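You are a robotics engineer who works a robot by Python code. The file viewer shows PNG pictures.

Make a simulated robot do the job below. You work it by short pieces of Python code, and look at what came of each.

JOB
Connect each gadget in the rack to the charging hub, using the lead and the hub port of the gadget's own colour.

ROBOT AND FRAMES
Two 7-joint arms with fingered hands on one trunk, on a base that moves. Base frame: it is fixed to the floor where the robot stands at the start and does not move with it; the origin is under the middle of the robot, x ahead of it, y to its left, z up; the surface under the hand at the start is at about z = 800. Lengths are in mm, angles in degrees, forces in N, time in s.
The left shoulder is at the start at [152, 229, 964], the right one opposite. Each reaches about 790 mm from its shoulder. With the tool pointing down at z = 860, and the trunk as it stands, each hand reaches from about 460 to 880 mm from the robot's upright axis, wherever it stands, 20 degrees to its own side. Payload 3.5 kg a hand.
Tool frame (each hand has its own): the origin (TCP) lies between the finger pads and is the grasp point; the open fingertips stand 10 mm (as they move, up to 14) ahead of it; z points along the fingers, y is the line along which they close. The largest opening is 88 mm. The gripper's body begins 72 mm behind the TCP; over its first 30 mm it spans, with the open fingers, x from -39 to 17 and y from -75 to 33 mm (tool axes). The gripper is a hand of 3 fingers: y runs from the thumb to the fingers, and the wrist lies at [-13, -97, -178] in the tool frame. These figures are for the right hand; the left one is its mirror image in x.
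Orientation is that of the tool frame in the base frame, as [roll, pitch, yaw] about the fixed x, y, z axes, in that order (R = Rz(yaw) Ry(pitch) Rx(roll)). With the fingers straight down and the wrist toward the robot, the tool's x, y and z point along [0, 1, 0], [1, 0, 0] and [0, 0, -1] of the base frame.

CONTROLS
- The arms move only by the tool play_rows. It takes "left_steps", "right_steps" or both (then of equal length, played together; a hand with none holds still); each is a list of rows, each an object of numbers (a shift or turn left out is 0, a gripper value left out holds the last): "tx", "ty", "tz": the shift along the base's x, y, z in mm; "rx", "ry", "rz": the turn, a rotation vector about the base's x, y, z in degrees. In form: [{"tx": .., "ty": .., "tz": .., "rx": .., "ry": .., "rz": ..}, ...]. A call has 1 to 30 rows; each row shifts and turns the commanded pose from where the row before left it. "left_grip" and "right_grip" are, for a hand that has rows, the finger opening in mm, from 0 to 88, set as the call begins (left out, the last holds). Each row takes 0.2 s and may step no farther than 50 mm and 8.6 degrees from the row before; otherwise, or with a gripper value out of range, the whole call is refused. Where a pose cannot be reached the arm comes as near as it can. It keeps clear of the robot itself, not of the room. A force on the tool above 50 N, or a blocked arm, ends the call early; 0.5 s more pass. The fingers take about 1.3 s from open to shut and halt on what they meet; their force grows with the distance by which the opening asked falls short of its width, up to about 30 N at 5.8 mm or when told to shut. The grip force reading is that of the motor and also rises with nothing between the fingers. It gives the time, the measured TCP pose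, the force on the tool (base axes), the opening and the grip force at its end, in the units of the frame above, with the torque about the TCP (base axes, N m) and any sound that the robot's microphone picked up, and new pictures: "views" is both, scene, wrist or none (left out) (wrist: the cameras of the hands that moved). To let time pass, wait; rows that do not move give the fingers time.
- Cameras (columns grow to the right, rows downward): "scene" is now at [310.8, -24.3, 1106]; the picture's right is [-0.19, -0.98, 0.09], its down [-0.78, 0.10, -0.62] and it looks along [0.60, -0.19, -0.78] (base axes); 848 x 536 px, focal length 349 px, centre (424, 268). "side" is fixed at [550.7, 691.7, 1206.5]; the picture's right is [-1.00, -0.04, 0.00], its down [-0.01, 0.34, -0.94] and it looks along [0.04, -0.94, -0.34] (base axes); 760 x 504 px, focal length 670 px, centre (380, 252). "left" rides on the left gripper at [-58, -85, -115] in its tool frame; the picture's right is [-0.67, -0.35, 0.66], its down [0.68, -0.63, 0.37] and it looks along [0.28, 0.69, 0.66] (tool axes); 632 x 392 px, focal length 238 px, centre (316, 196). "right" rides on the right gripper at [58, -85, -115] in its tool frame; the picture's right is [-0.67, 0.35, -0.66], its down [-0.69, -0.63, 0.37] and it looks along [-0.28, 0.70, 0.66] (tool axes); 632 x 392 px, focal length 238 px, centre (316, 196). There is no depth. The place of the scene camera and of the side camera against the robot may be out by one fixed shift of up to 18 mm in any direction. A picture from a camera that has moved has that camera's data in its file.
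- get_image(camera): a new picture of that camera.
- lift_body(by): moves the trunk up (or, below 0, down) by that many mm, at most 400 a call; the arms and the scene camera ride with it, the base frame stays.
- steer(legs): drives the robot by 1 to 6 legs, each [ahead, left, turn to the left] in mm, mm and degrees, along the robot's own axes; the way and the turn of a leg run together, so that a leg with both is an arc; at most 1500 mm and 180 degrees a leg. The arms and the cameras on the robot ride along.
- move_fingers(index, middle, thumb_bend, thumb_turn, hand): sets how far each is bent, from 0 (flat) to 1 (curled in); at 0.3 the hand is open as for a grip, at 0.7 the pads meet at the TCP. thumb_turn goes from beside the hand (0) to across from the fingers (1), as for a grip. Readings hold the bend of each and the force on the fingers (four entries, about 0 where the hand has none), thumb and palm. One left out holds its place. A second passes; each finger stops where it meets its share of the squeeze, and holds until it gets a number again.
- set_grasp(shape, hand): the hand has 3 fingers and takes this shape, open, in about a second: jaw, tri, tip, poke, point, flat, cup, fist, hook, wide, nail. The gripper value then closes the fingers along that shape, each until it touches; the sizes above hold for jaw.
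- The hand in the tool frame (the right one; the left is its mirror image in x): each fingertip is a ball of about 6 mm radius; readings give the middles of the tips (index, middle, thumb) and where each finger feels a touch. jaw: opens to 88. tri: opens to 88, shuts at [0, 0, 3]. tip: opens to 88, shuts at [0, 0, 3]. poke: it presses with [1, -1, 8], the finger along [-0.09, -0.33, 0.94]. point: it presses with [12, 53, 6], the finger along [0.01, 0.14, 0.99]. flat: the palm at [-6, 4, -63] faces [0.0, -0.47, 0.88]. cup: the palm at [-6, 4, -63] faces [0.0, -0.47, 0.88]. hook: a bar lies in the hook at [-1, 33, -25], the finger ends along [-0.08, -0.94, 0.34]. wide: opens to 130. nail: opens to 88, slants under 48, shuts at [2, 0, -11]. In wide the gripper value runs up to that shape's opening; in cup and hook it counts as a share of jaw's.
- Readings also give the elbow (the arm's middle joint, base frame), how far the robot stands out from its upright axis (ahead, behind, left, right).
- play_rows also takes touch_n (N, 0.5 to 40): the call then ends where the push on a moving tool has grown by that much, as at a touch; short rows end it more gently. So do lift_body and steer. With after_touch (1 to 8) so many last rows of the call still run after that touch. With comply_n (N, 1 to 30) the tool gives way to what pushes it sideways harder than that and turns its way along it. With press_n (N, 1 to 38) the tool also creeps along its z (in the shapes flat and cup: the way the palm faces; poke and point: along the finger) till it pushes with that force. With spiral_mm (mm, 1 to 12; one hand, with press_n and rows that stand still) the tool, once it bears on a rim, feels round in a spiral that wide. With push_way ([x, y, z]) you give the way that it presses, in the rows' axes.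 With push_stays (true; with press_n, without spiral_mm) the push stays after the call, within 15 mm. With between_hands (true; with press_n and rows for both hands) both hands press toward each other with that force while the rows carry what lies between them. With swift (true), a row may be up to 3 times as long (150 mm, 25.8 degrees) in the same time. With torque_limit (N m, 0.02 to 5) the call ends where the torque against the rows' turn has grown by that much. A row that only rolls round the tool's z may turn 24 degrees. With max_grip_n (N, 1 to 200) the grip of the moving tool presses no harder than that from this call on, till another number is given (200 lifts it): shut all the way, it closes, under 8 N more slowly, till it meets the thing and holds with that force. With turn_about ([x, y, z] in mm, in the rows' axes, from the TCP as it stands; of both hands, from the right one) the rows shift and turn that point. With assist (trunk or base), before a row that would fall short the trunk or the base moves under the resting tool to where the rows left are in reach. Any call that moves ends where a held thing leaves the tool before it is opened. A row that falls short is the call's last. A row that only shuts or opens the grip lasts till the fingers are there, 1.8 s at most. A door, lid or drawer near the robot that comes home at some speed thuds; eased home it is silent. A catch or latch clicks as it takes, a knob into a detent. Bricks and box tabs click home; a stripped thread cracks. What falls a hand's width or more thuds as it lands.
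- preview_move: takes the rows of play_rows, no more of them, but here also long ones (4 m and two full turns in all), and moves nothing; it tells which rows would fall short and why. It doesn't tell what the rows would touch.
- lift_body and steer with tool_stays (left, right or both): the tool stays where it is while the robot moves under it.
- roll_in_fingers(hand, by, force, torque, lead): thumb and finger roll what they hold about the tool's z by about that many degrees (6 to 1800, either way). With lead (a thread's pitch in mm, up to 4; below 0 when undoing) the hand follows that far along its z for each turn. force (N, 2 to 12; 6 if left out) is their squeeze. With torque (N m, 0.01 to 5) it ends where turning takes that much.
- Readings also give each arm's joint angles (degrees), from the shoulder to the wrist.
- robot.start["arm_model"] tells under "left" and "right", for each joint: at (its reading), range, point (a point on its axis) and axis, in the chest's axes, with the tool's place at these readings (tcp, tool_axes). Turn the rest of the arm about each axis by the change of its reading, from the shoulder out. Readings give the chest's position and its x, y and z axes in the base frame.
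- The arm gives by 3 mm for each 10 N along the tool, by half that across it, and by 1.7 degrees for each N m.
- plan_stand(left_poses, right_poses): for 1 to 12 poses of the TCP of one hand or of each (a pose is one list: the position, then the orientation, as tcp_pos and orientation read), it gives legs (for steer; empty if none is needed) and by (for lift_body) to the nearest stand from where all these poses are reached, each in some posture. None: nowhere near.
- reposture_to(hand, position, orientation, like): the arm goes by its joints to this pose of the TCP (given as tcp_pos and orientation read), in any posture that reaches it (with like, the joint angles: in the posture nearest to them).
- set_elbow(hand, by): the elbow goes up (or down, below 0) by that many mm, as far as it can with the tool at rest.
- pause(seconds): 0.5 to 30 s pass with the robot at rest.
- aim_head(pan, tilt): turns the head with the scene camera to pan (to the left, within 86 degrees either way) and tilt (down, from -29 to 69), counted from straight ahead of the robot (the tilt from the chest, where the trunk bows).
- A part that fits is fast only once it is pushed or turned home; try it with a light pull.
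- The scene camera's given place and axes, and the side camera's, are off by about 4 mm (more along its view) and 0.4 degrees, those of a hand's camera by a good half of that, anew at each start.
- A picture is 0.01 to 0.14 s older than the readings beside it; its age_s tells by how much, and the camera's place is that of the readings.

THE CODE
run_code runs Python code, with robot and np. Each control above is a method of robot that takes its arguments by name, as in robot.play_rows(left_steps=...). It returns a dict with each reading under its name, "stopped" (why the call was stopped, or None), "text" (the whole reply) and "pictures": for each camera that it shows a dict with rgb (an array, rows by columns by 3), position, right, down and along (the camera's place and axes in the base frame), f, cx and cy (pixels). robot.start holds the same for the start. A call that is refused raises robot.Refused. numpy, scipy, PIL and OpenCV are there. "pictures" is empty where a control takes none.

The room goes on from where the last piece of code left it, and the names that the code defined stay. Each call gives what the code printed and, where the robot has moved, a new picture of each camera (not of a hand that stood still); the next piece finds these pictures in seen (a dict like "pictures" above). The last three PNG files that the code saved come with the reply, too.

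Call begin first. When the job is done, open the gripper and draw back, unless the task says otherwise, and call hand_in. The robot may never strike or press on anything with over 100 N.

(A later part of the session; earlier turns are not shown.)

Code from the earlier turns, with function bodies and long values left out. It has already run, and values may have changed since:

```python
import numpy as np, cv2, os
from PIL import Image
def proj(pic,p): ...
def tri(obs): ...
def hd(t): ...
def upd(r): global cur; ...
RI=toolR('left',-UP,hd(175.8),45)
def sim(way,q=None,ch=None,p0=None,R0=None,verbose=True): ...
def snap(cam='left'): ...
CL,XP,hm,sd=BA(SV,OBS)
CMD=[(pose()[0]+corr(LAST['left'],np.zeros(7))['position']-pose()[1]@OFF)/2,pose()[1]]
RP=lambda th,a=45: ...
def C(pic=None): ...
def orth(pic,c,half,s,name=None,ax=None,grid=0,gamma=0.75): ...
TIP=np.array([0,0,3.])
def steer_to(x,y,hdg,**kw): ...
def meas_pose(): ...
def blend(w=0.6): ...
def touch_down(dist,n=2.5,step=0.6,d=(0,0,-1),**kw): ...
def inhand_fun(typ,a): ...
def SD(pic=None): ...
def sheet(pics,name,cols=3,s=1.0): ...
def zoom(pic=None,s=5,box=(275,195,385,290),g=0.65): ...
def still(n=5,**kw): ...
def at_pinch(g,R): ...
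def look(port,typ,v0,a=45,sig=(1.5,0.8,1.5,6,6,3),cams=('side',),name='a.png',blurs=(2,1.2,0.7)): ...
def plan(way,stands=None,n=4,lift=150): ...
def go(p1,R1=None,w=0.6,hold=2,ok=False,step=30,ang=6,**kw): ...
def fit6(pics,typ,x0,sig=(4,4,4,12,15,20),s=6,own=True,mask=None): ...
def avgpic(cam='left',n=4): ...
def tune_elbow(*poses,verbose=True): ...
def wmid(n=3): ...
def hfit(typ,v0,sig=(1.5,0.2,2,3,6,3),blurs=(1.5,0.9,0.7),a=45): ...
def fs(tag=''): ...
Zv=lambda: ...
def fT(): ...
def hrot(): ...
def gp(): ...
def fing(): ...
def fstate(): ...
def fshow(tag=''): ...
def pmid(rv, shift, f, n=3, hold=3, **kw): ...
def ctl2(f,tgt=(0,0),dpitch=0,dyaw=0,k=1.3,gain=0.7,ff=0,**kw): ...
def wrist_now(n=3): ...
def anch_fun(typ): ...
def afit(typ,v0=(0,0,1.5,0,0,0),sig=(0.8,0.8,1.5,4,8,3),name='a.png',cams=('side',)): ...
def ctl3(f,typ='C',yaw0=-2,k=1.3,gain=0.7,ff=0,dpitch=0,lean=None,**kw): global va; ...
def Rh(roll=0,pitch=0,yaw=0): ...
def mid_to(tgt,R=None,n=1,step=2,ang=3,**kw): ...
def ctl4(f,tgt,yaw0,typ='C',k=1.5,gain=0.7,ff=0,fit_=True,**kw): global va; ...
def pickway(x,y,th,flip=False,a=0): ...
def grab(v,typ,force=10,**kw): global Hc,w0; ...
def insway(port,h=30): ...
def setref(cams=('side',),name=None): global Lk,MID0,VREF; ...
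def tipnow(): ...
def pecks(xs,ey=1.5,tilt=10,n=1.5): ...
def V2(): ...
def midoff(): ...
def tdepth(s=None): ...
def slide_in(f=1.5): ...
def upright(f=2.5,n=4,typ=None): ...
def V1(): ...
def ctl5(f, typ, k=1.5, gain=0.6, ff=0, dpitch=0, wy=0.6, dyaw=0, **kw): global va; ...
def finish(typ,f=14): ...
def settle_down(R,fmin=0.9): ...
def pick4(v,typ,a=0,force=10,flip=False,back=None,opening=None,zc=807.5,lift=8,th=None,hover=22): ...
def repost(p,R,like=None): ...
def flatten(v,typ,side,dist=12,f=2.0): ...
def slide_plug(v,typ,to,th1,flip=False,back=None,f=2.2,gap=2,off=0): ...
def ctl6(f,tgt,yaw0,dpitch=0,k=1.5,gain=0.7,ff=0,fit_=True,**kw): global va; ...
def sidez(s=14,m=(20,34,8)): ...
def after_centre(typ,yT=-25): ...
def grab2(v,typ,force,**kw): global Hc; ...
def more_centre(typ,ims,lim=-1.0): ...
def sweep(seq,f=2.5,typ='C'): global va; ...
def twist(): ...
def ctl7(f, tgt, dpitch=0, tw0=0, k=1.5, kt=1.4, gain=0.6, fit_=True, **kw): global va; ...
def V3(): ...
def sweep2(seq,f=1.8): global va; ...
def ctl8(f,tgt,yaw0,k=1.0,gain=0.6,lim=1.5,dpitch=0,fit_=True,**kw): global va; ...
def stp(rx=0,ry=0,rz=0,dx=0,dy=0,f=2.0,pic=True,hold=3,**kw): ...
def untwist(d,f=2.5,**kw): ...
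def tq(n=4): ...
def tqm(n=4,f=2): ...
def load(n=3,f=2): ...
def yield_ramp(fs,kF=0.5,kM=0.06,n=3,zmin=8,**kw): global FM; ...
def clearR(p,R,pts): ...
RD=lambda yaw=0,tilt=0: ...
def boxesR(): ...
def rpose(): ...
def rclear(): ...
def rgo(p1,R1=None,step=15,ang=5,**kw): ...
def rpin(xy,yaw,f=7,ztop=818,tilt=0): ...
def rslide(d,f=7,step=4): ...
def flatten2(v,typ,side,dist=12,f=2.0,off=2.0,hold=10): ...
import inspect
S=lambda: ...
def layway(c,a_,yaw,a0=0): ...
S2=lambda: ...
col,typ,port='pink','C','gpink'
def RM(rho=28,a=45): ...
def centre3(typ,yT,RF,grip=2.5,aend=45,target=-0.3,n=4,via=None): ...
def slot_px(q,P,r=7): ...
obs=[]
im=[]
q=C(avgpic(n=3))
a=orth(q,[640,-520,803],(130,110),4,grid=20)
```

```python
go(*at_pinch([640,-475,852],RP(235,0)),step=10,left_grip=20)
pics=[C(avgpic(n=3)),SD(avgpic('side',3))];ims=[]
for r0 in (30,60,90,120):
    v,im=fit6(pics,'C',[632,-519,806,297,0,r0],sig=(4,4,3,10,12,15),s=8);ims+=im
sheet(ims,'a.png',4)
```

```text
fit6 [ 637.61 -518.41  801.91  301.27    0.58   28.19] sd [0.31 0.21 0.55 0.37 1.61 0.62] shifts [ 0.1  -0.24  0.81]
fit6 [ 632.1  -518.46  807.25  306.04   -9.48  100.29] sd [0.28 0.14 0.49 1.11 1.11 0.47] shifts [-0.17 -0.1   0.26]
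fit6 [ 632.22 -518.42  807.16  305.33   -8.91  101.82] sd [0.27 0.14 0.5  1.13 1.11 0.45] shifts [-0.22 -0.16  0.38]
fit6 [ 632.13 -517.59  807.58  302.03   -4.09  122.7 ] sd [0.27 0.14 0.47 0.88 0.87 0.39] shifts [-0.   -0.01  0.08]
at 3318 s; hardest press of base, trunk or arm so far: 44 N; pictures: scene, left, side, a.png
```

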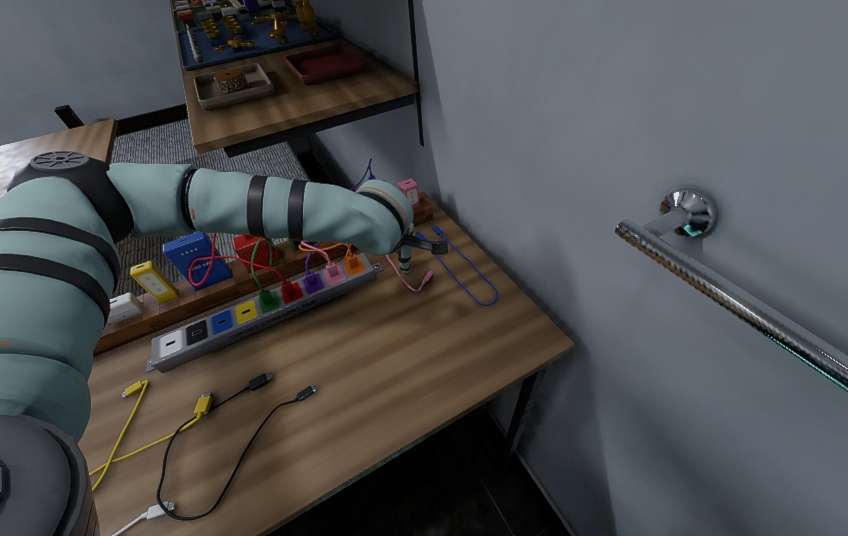

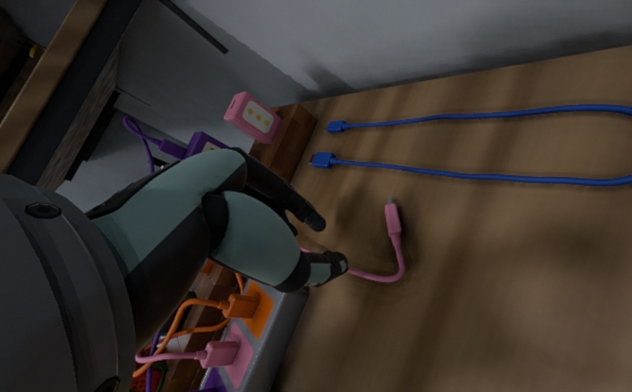

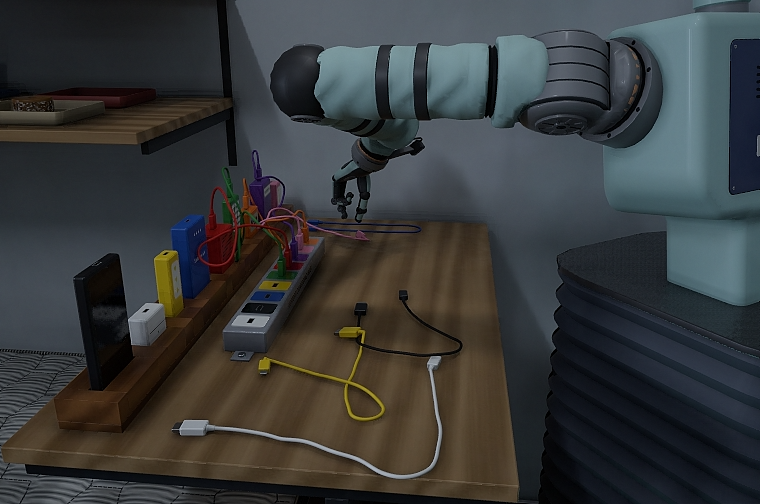

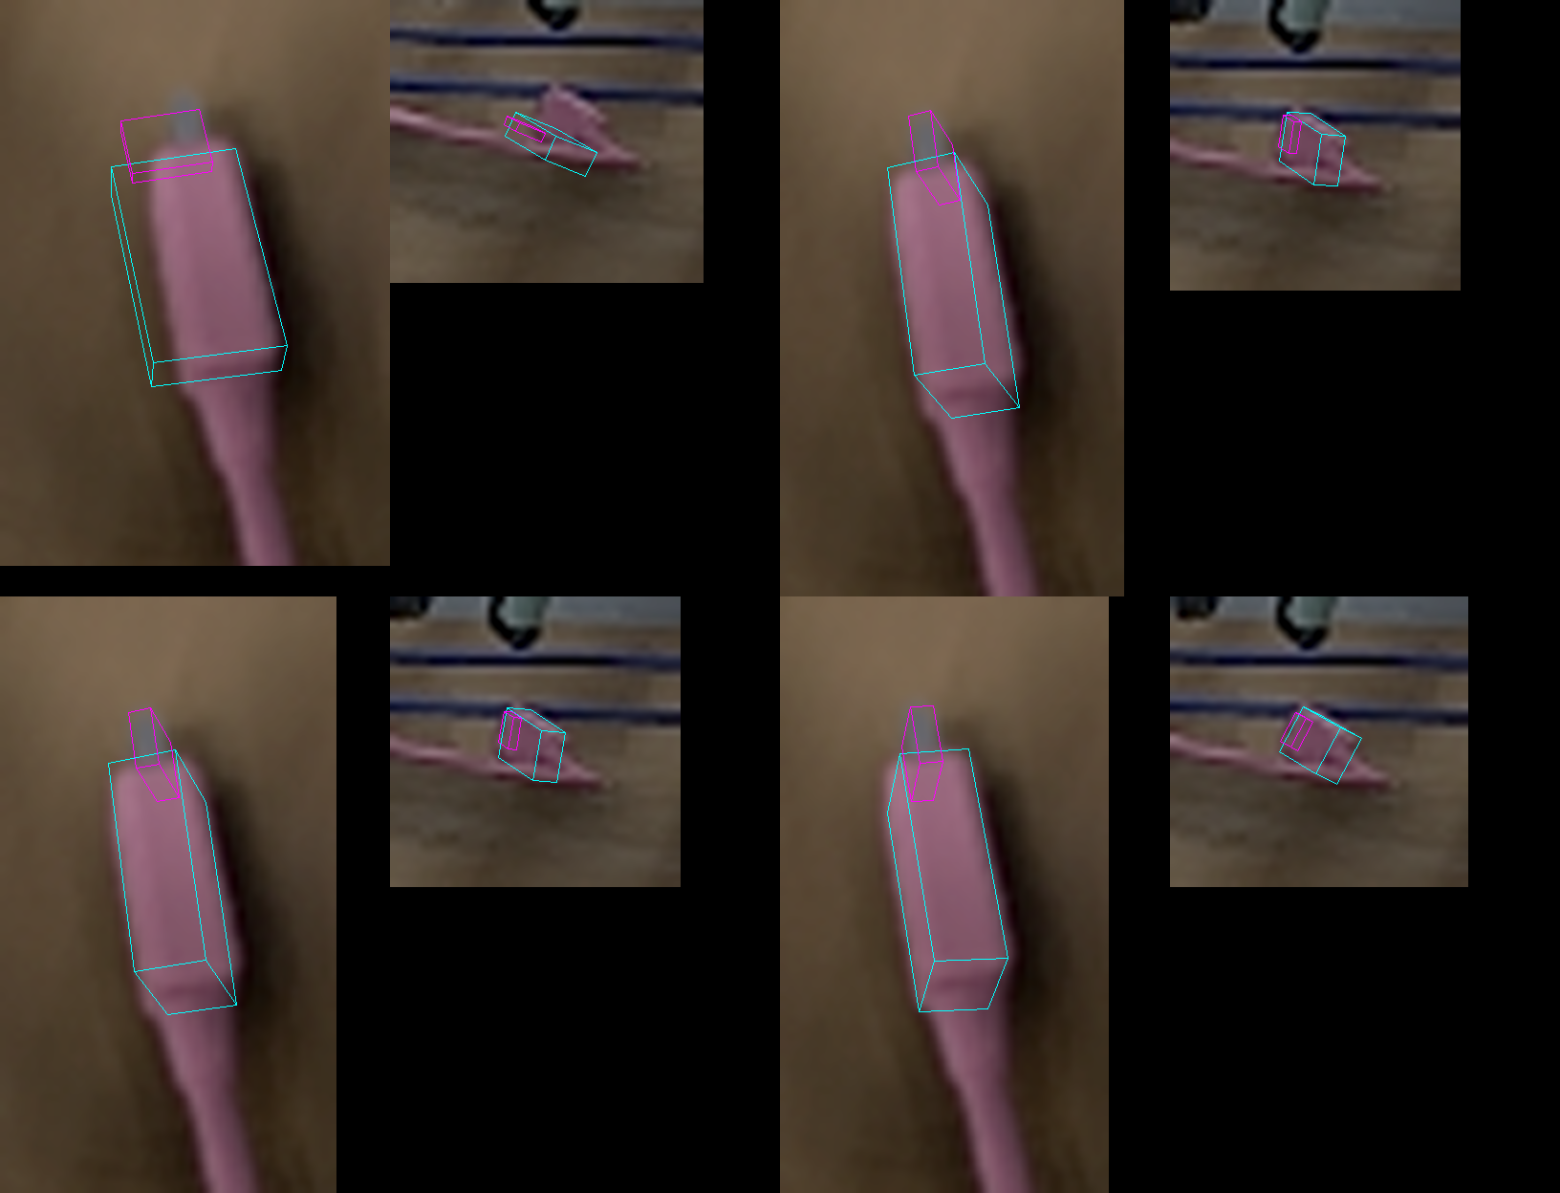

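```python
g=np.array([632,-518,807.6])-hd(303)*11
def way_(yaw): return [at_pinch(g+[0,0,30],RP(yaw,0)),at_pinch(g,RP(yaw,0)),at_pinch([580,-500,830],RP(230,0)),at_pinch([510,-480,830],RP(190,0)),at_pinch([500,-470,830],RP(140,0))]
for yaw in (270,280):
    print(yaw);plan(way_(yaw),stands=[(120,-150,-25),(120,-155,-30),(120,-160,-35),(130,-150,-25),(130,-160,-35),(100,-150,-25)])
print(cur['right_elbow'],cur['stands out'])
```

```text
270
   (36, (120, -160, -35), array([  88.,   15.,  -75.,   60.,   77., -107.,  135.]), array([ 82.,  34., -77.,  83., 118., -58., -24.]))
   (35, (130, -160, -35), array([  88.,   15.,  -75.,   62.,   78., -109.,  137.]), array([ 83.,  34., -78.,  84., 117., -56., -23.]))
   (25, (120, -155, -30), array([  91.,    4.,  -75.,   47.,   74., -101.,  126.]), array([ 83.,  25., -74.,  74., 120., -63., -28.]))
280
   (30, (120, -160, -35), array([ 104.,   11., -105.,   52.,  103.,  -93.,  142.]), array([ 92.,  35., -91.,  83., 129., -46., -33.]))
   (27, (130, -160, -35), array([ 104.,   10., -105.,   54.,  103.,  -94.,  145.]), array([ 93.,  35., -93.,  84., 128., -44., -32.]))
[-112.6, -332.7, 818.4] [576.0, 245.0, 540.0, 367.0]
at 3318 s; hardest press of base, trunk or arm so far: 44 N; pictures: none, as the robot has not moved
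```

```python
go(*at_pinch([620,-460,890],RP(225,0)),step=15)
steer_to(120,-160,-58,tool_stays='left');steer_to(120,-160,-35,tool_stays='left')
R=RP(286,0);tune_elbow(at_pinch(g,R),tuple(CMD))
print(sim(way_(286)))
go(*at_pinch(g+hd(286)*-25+[0,0,42],R),step=12,left_grip=20)
pics=[C(avgpic(n=3)),SD(avgpic('side',3))]
v,im=fit6(pics,'C',[632,-518,807.4,303,-5,112],sig=(3,3,2,8,8,12),s=8);sheet(im,'a.png',2)
```

```text
steer None [119.5, -157.8, -57.9] [559.0, 251.0, 552.0, 367.0]
steer None [123.5, -163.3, -34.9] [620.0, 252.0, 393.0, 367.0]
elbow: q3 -110 score 28 dz 107 [ 113   40 -110   96   76  -55  102] 1215
   [ 626.01 -508.77  840.6 ] q [ 108.    6. -115.   48.  114.  -91.  145.] err 0.1 elb [ 498. -262. 1135.] (30.7, 'wall', 'h3')
   [ 626.01 -508.77  810.6 ] q [ 104.    4. -116.   43.  112.  -89.  143.] err 0.1 elb [ 491. -266. 1110.] (13.6, 'table', 'h12')
   [ 580. -500.  833.] q [ 110.   25. -115.   85.   75.  -56.  115.] err 0.1 elb [ 558. -199. 1179.] (13.6, 'table', 'h12')
   [ 510. -480.  833.] q [ 111.   32. -115.   98.   60.  -32.   84.] err 0.1 elb [ 577. -170. 1190.] (13.6, 'table', 'h12')
   [ 500. -470.  833.] q [ 124.   17. -144.   82.   33.   35.   55.] err 0.3 elb [ 516. -228. 1231.] (13.6, 'table', 'h12')
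(array([ 124.04,   17.28, -144.  ,   82.35,   33.23,   35.32,   55.34]), np.float64(0.28463675250242243), (13.6, 'table', 'h12'))
fit6 [ 632.33 -517.89  807.13  305.96   -7.44  109.22] sd [0.27 0.21 0.55 1.88 1.71 0.57] shifts [ 0.11  0.05 -0.02]
at 3330 s; hardest press of base, trunk or arm so far: 44 N; pictures: scene, right, left, side, a.png
```

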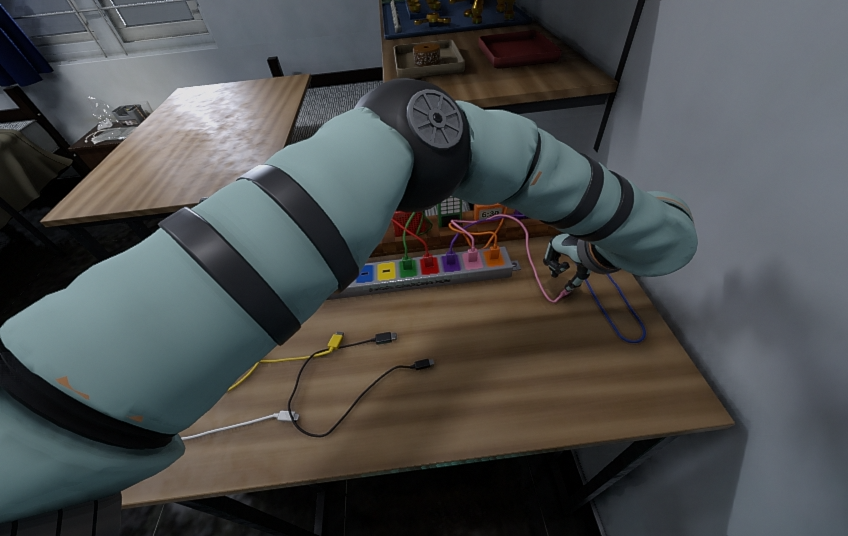

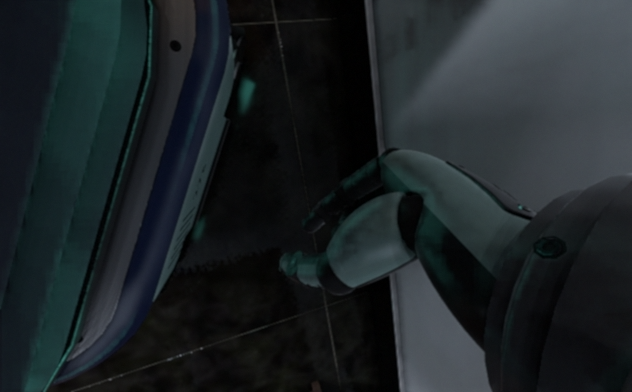

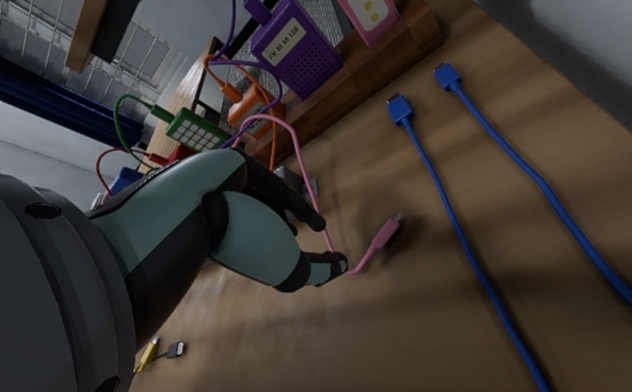

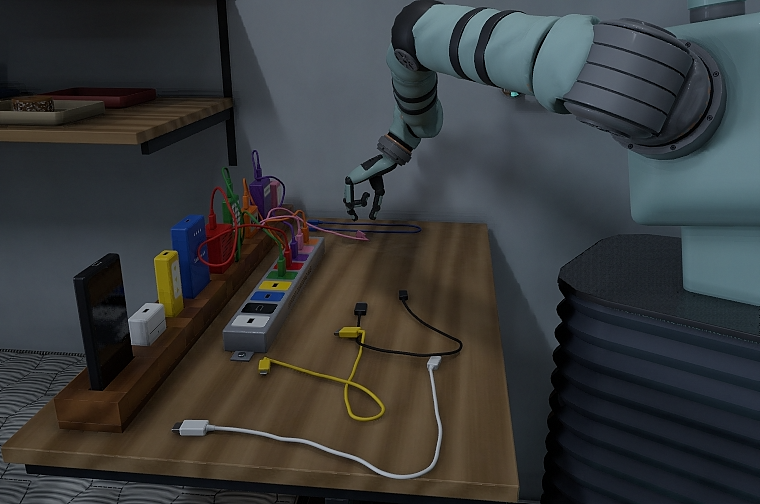

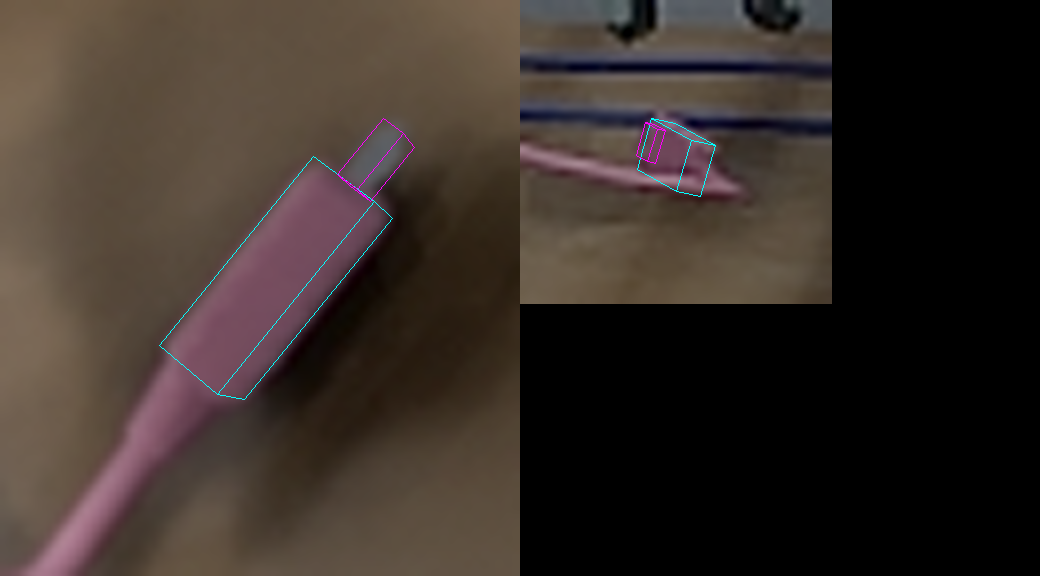

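```python
g=np.array([v[0],v[1],807.6])-hd(v[3])*11
go(*at_pinch(g+[0,0,25],R),left_grip=21,step=10)
go(*at_pinch(g+[0,0,10],R),step=4,w=0.4);still(2)
r=touch_down(10,n=2.5,step=0.8);zz=(meas_pose()[0]+R@TIP)[2];print(r['stopped'],zz);im=[Zv()]
assert zz<810
still(12,left_grip=0,max_grip_n=10);fs('shut');im.append(Zv());blend(0.7)
go(CMD[0]+[0,0,8],step=3);fs('lift');im.append(Zv())
sheet(im,'a.png',3)
```

```text
None 807.4994730548749
shut t 3339.6 ff 8.3 8.3 gf 10.4 w 7.0 tips [-0.9, 7.8, 2.5] [-0.4, -8.6, 1.8] bend [0.68, 1.0, 0.67, 1.0]
lift t 3340.9 ff 8.2 8.2 gf 9.8 w 7.0 tips [-0.9, 7.8, 2.5] [-0.4, -8.6, 1.8] bend [0.68, 1.0, 0.67, 1.0]
at 3341 s; hardest press of base, trunk or arm so far: 44 N; pictures: scene, left, side, a.png
```

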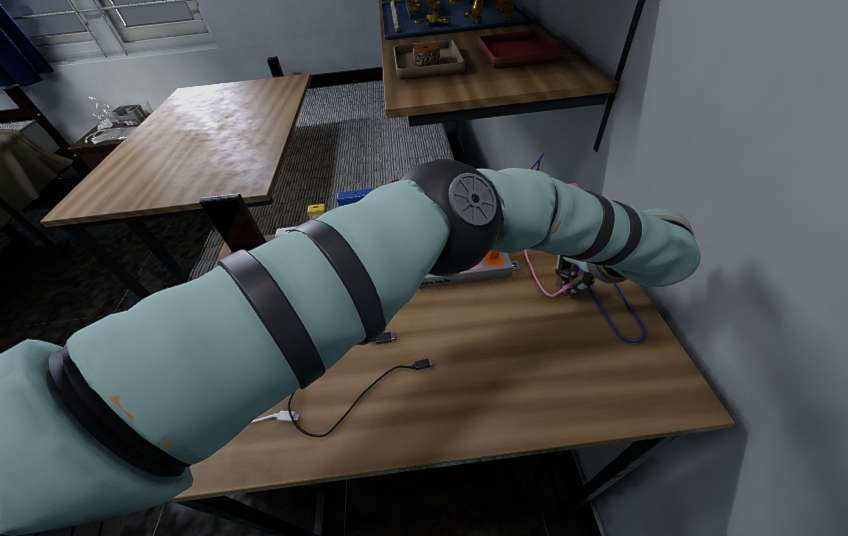

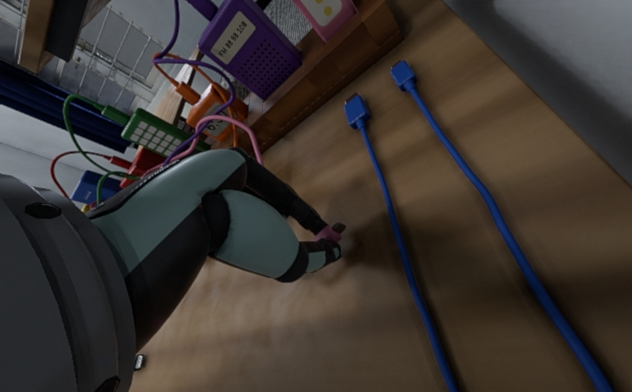

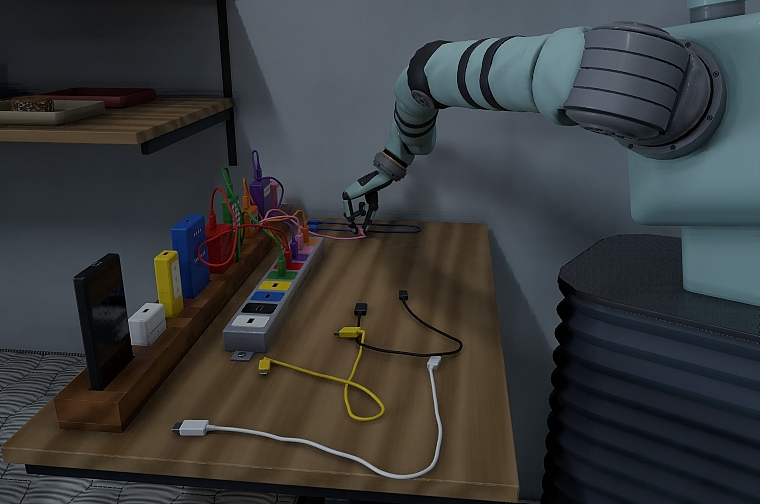

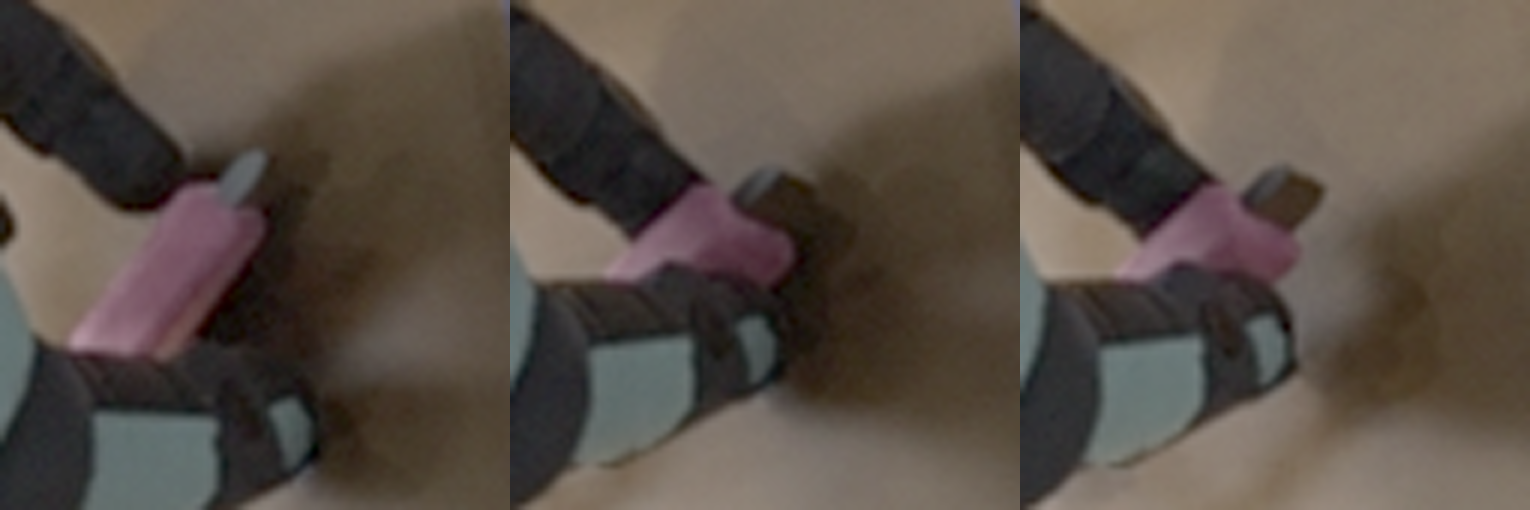

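```python
SZ=lambda: zoom(snap('side'),4,(230,160,460,280),0.6)
go(*at_pinch([590,-500,828],RP(235,0)),step=10);im=[SZ()]
tune_elbow(at_pinch([510,-470,830],RP(150,0)),tuple(CMD))
go(*at_pinch([545,-485,830],RP(190,0)),step=8);im.append(SZ());print(cur['left_mean force']);fs()
sheet(im,'a.png',1)
```

```text
elbow: q3 -80 score 50 dz -112 [ 87  28 -82  84  68 -85 109] 1074
[-0.26, 0.22, 0.04]
 t 3347.5 ff 8.0 8.1 gf 10.0 w 4.7 tips [-0.9, 7.8, 2.5] [0.3, -7.3, 2.5] bend [0.68, 1.0, 0.69, 1.0]
at 3347 s; hardest press of base, trunk or arm so far: 44 N; pictures: scene, left, side, a.png
```

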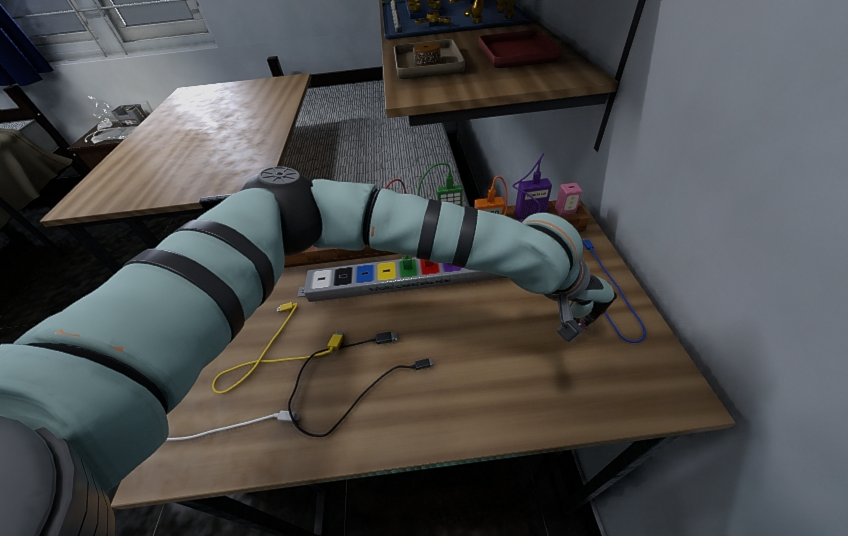

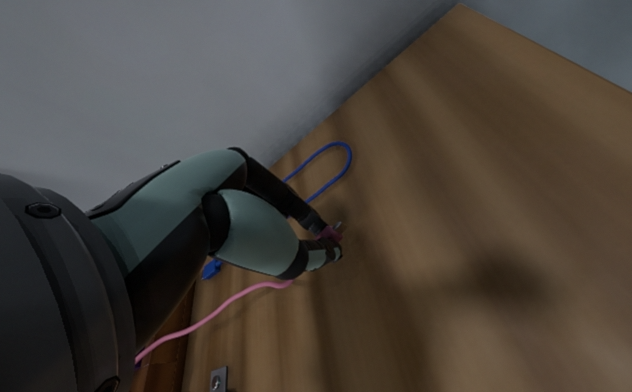

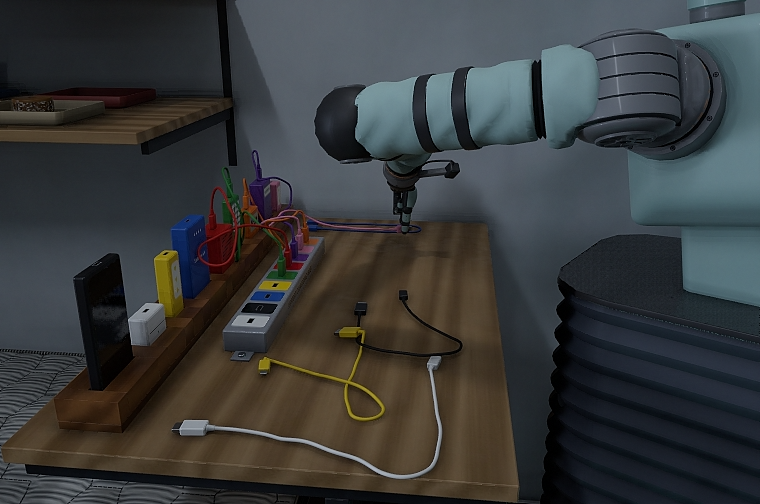

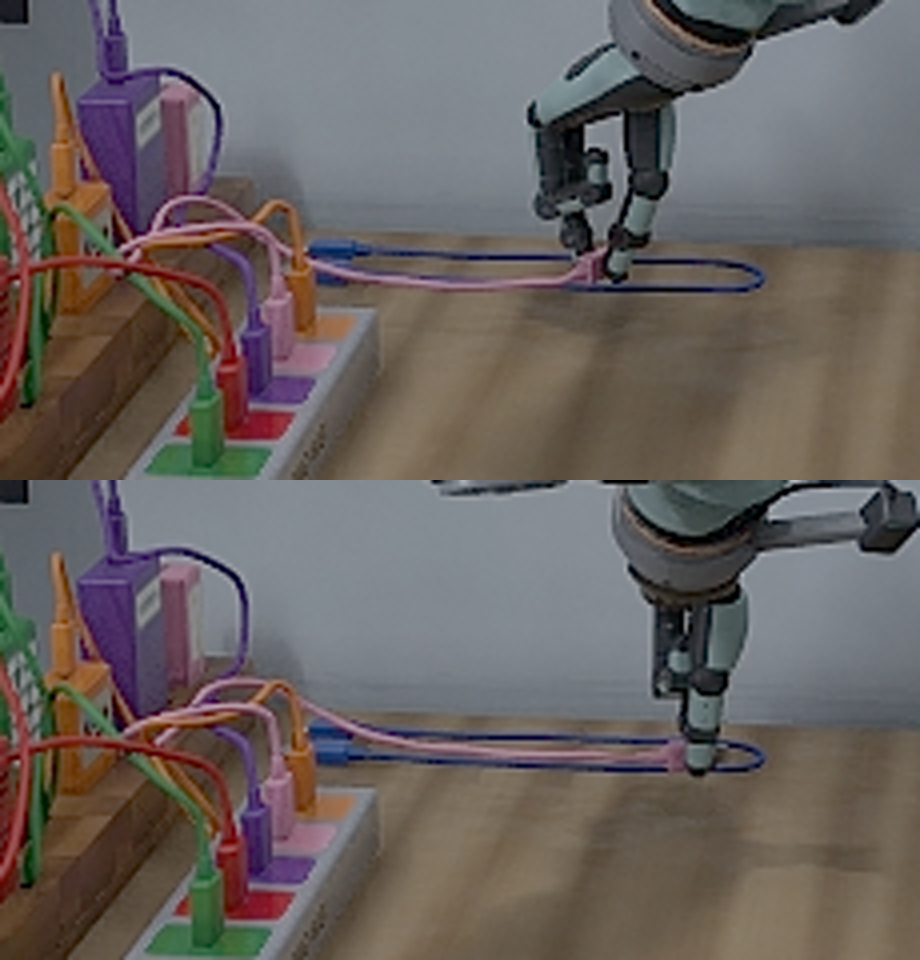

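```python
go(*at_pinch([590,-470,860],RP(190,0)),step=10)
go(*at_pinch([630,-420,950],RP(190,10)),step=12);fs();print(cur['left_mean force'])
pc=avgpic('scene',3);ps=avgpic('side',3);pw=avgpic(n=3)
sheet([zoom(pc,6,(420,150,560,290),0.6),zoom(ps,6,(210,135,350,275),0.6)],'a.png',2)
```

```text
t 3352.6 ff 7.9 7.9 gf 10.5 w 4.8 tips [-0.9, 7.8, 2.5] [0.3, -7.3, 2.5] bend [0.68, 1.0, 0.69, 1.0]
[-0.04, 0.18, -0.35]
at 3353 s; hardest press of base, trunk or arm so far: 44 N; pictures: scene, left, side, a.png
```

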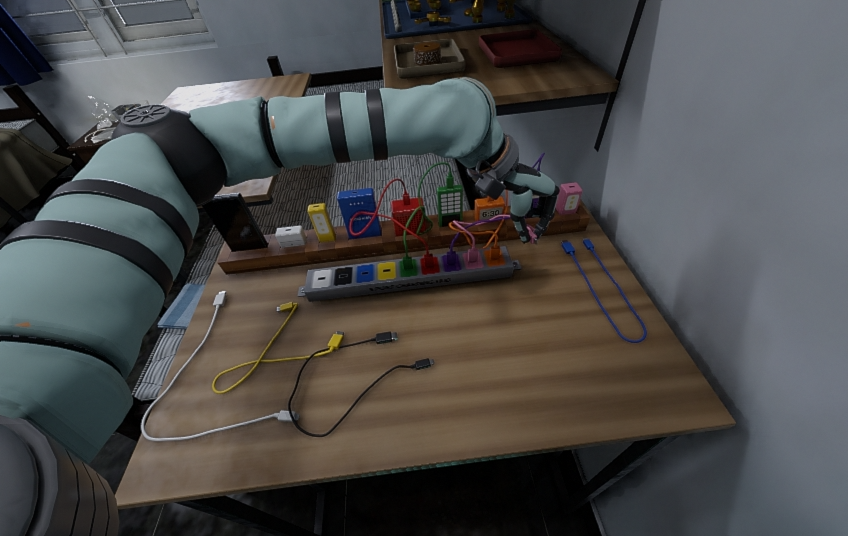

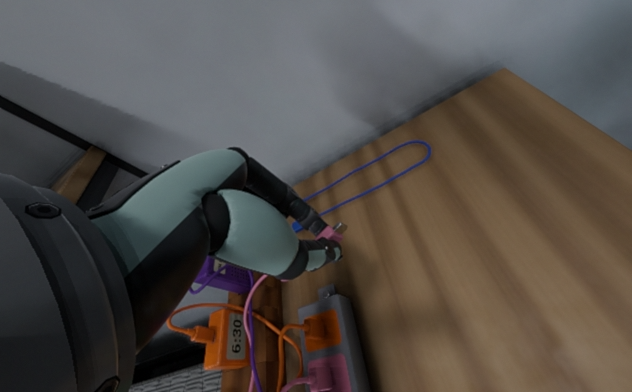

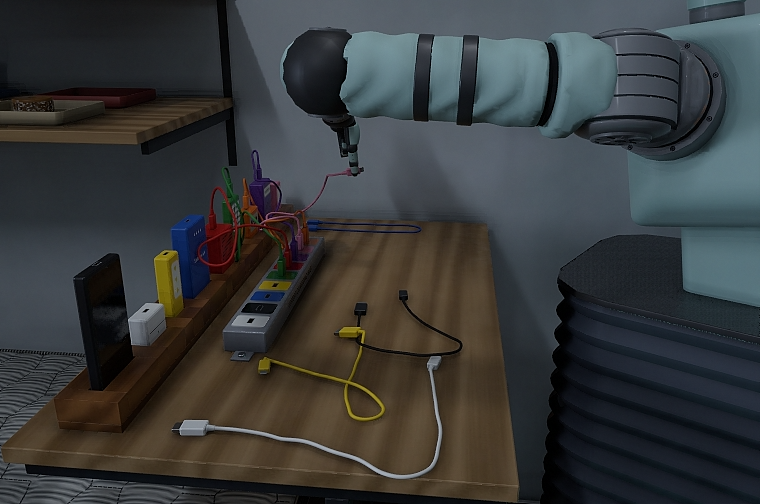

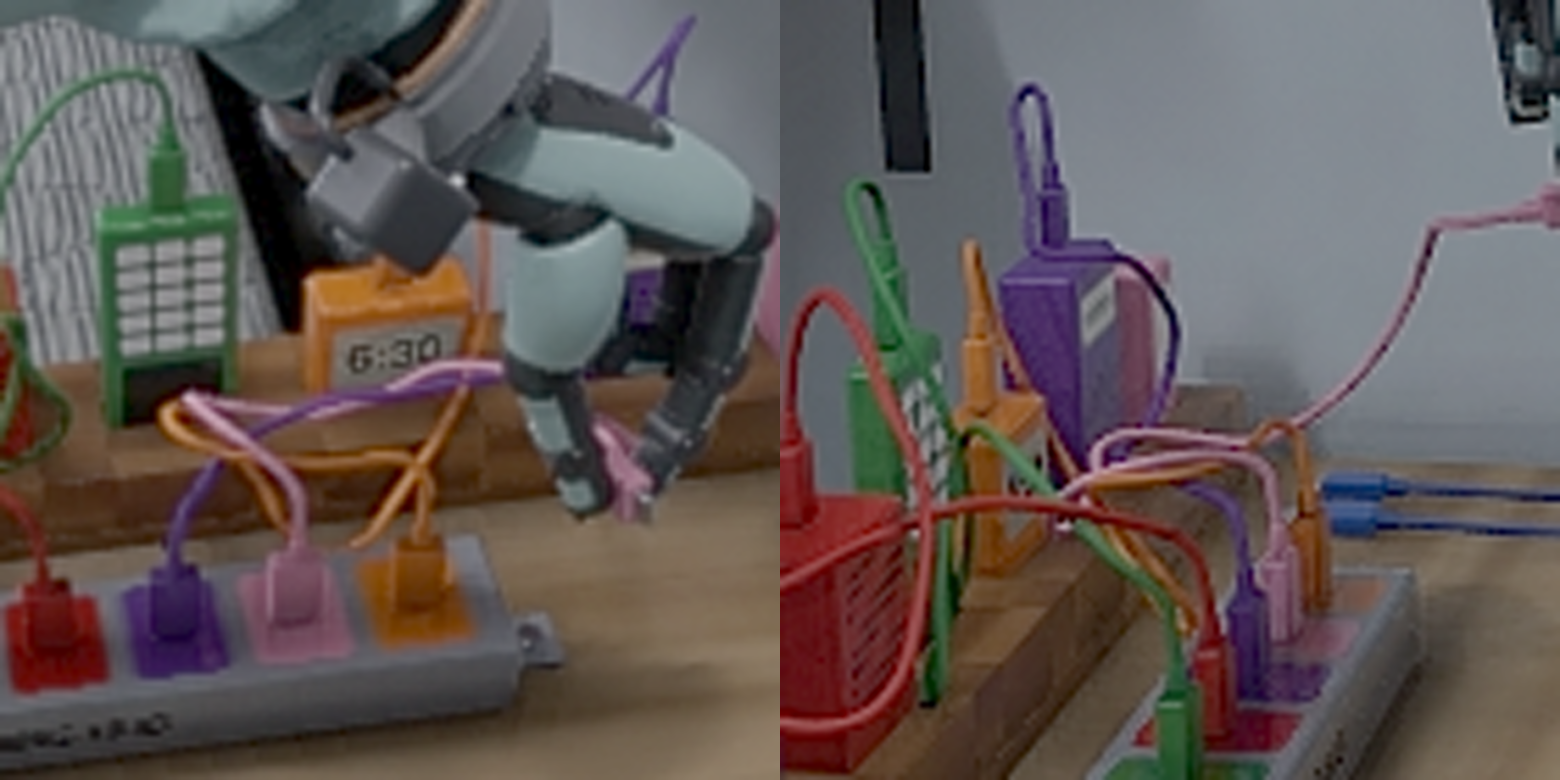

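```python
w=[at_pinch([690,-390,1040],RP(205,20)),at_pinch([700,-370,1130],RP(210,30))]
s=sim(w);im=[]
assert s[1]<1
SZ2=lambda: zoom(snap('side'),3,(200,40,400,280),0.6)
for p_ in w: go(*p_,step=12);fs();im.append(SZ2())
sheet(im,'a.png',2);print(cur['left_mean force'])
```

```text
[ 690.93 -389.57 1042.82] q [ 94.  64. -70.  84. 125. -64.  33.] err 0.0 elb [ 623.   -1. 1176.] (146.3, 'hub', 'h12')
   [ 701.3  -369.25 1132.6 ] q [100.  67. -66.  78. 140. -73.  38.] err 0.0 elb [ 616.   13. 1204.] (135.4, 'shelf', 'fore')
 t 3355.7 ff 8.5 8.6 gf 10.6 w 5.6 tips [-0.9, 7.8, 2.5] [0.3, -7.3, 2.5] bend [0.68, 1.0, 0.68, 1.0]
 t 3357.8 ff 8.7 8.7 gf 10.8 w 5.6 tips [-0.9, 7.8, 2.5] [0.3, -7.3, 2.5] bend [0.68, 1.0, 0.68, 1.0]
[0.29, -0.09, 0.15]
at 3358 s; hardest press of base, trunk or arm so far: 44 N; pictures: scene, left, side, a.png
```

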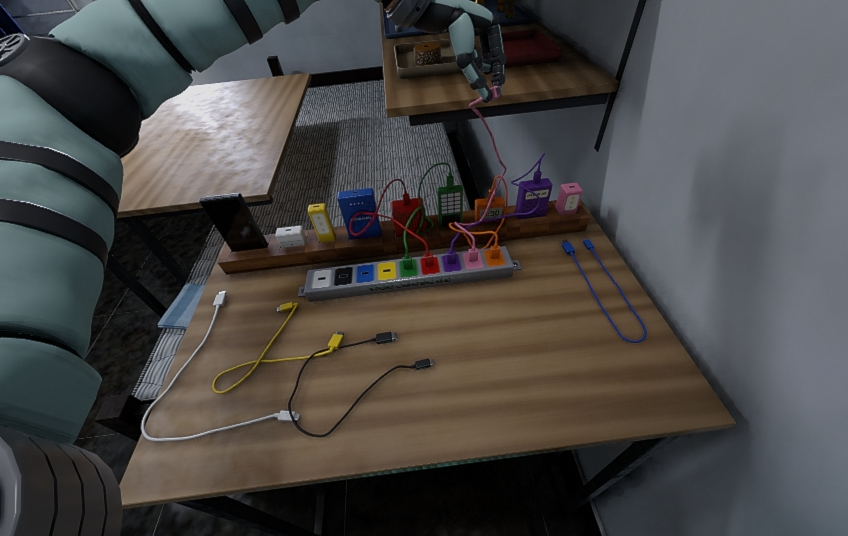

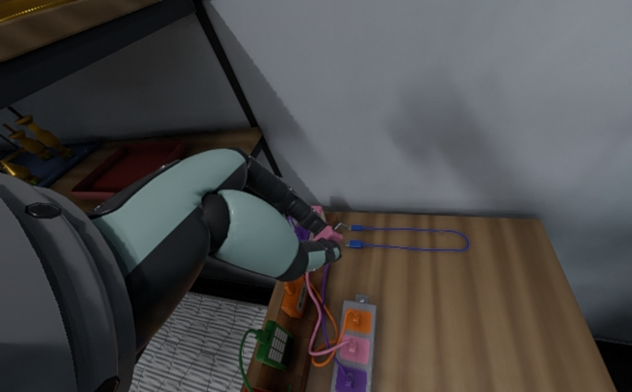

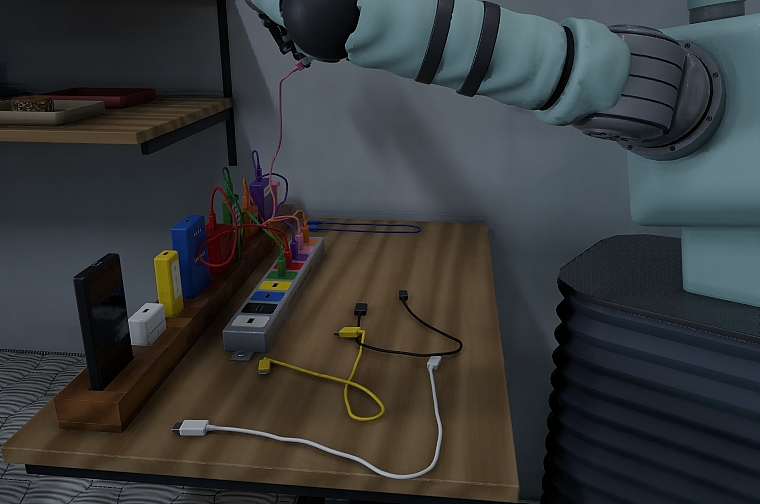

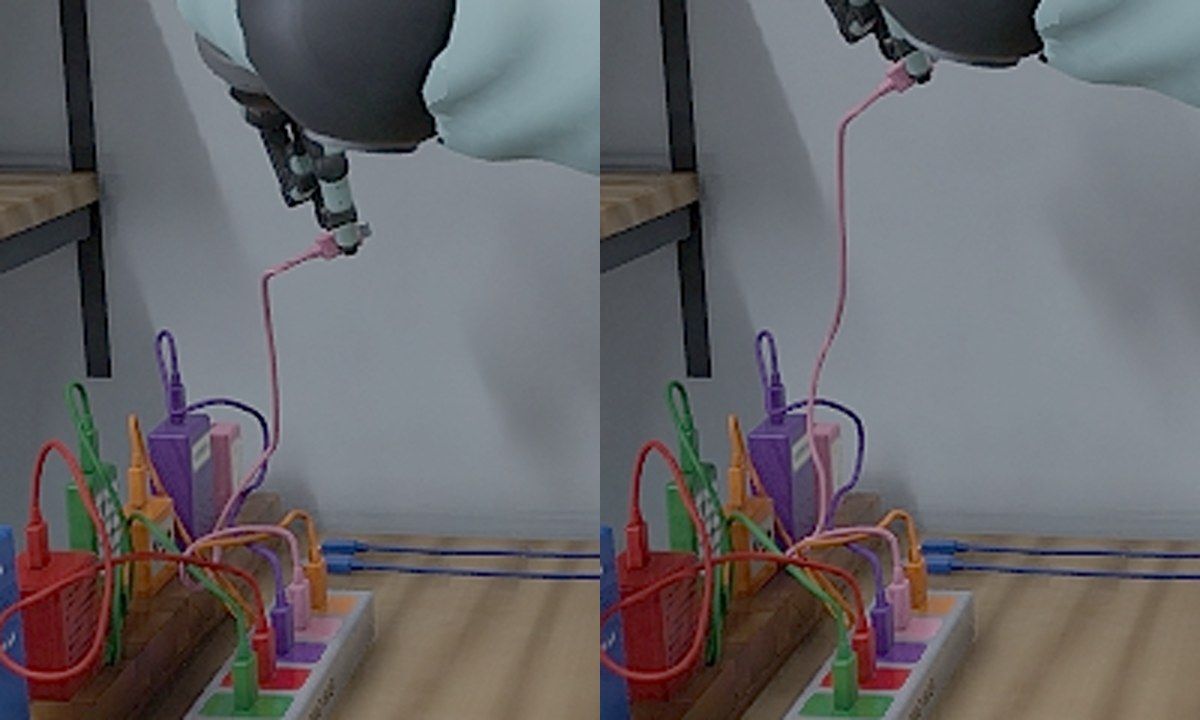

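```python
w=[at_pinch([660,-380,1200],RP(215,45)),at_pinch([600,-390,1215],RP(215,45))]
s=sim(w);im=[];assert s[1]<1
for p_ in w:
    r=go(*p_,step=8,touch_n=1.5,ok=True);fs();im.append(SZ2());print(cur['left_mean force'],r['stopped'])
    if r['stopped']: break
sheet(im,'a.png',2)
```

```text
[ 661.74 -378.78 1202.12] q [103.  70. -64.  82. 146. -69.  50.] err 0.0 elb [ 611.   26. 1219.] (142.1, 'shelf', 'fore')
   [ 601.74 -388.78 1217.12] q [107.  72. -65.  94. 141. -63.  60.] err 0.0 elb [ 604.   33. 1236.] (142.1, 'shelf', 'fore')
 t 3363.0 ff 8.5 8.4 gf 10.0 w 5.6 tips [-0.9, 7.8, 2.5] [0.3, -7.3, 2.5] bend [0.68, 1.0, 0.68, 1.0]
[-0.05, -0.05, -0.05] None
 t 3366.1 ff 8.4 8.5 gf 9.7 w 5.6 tips [-0.9, 7.8, 2.5] [0.3, -7.3, 2.5] bend [0.68, 1.0, 0.68, 1.0]
[0.37, 0.54, -0.33] None
at 3366 s; hardest press of base, trunk or arm so far: 44 N; pictures: scene, left, side, a.png
```

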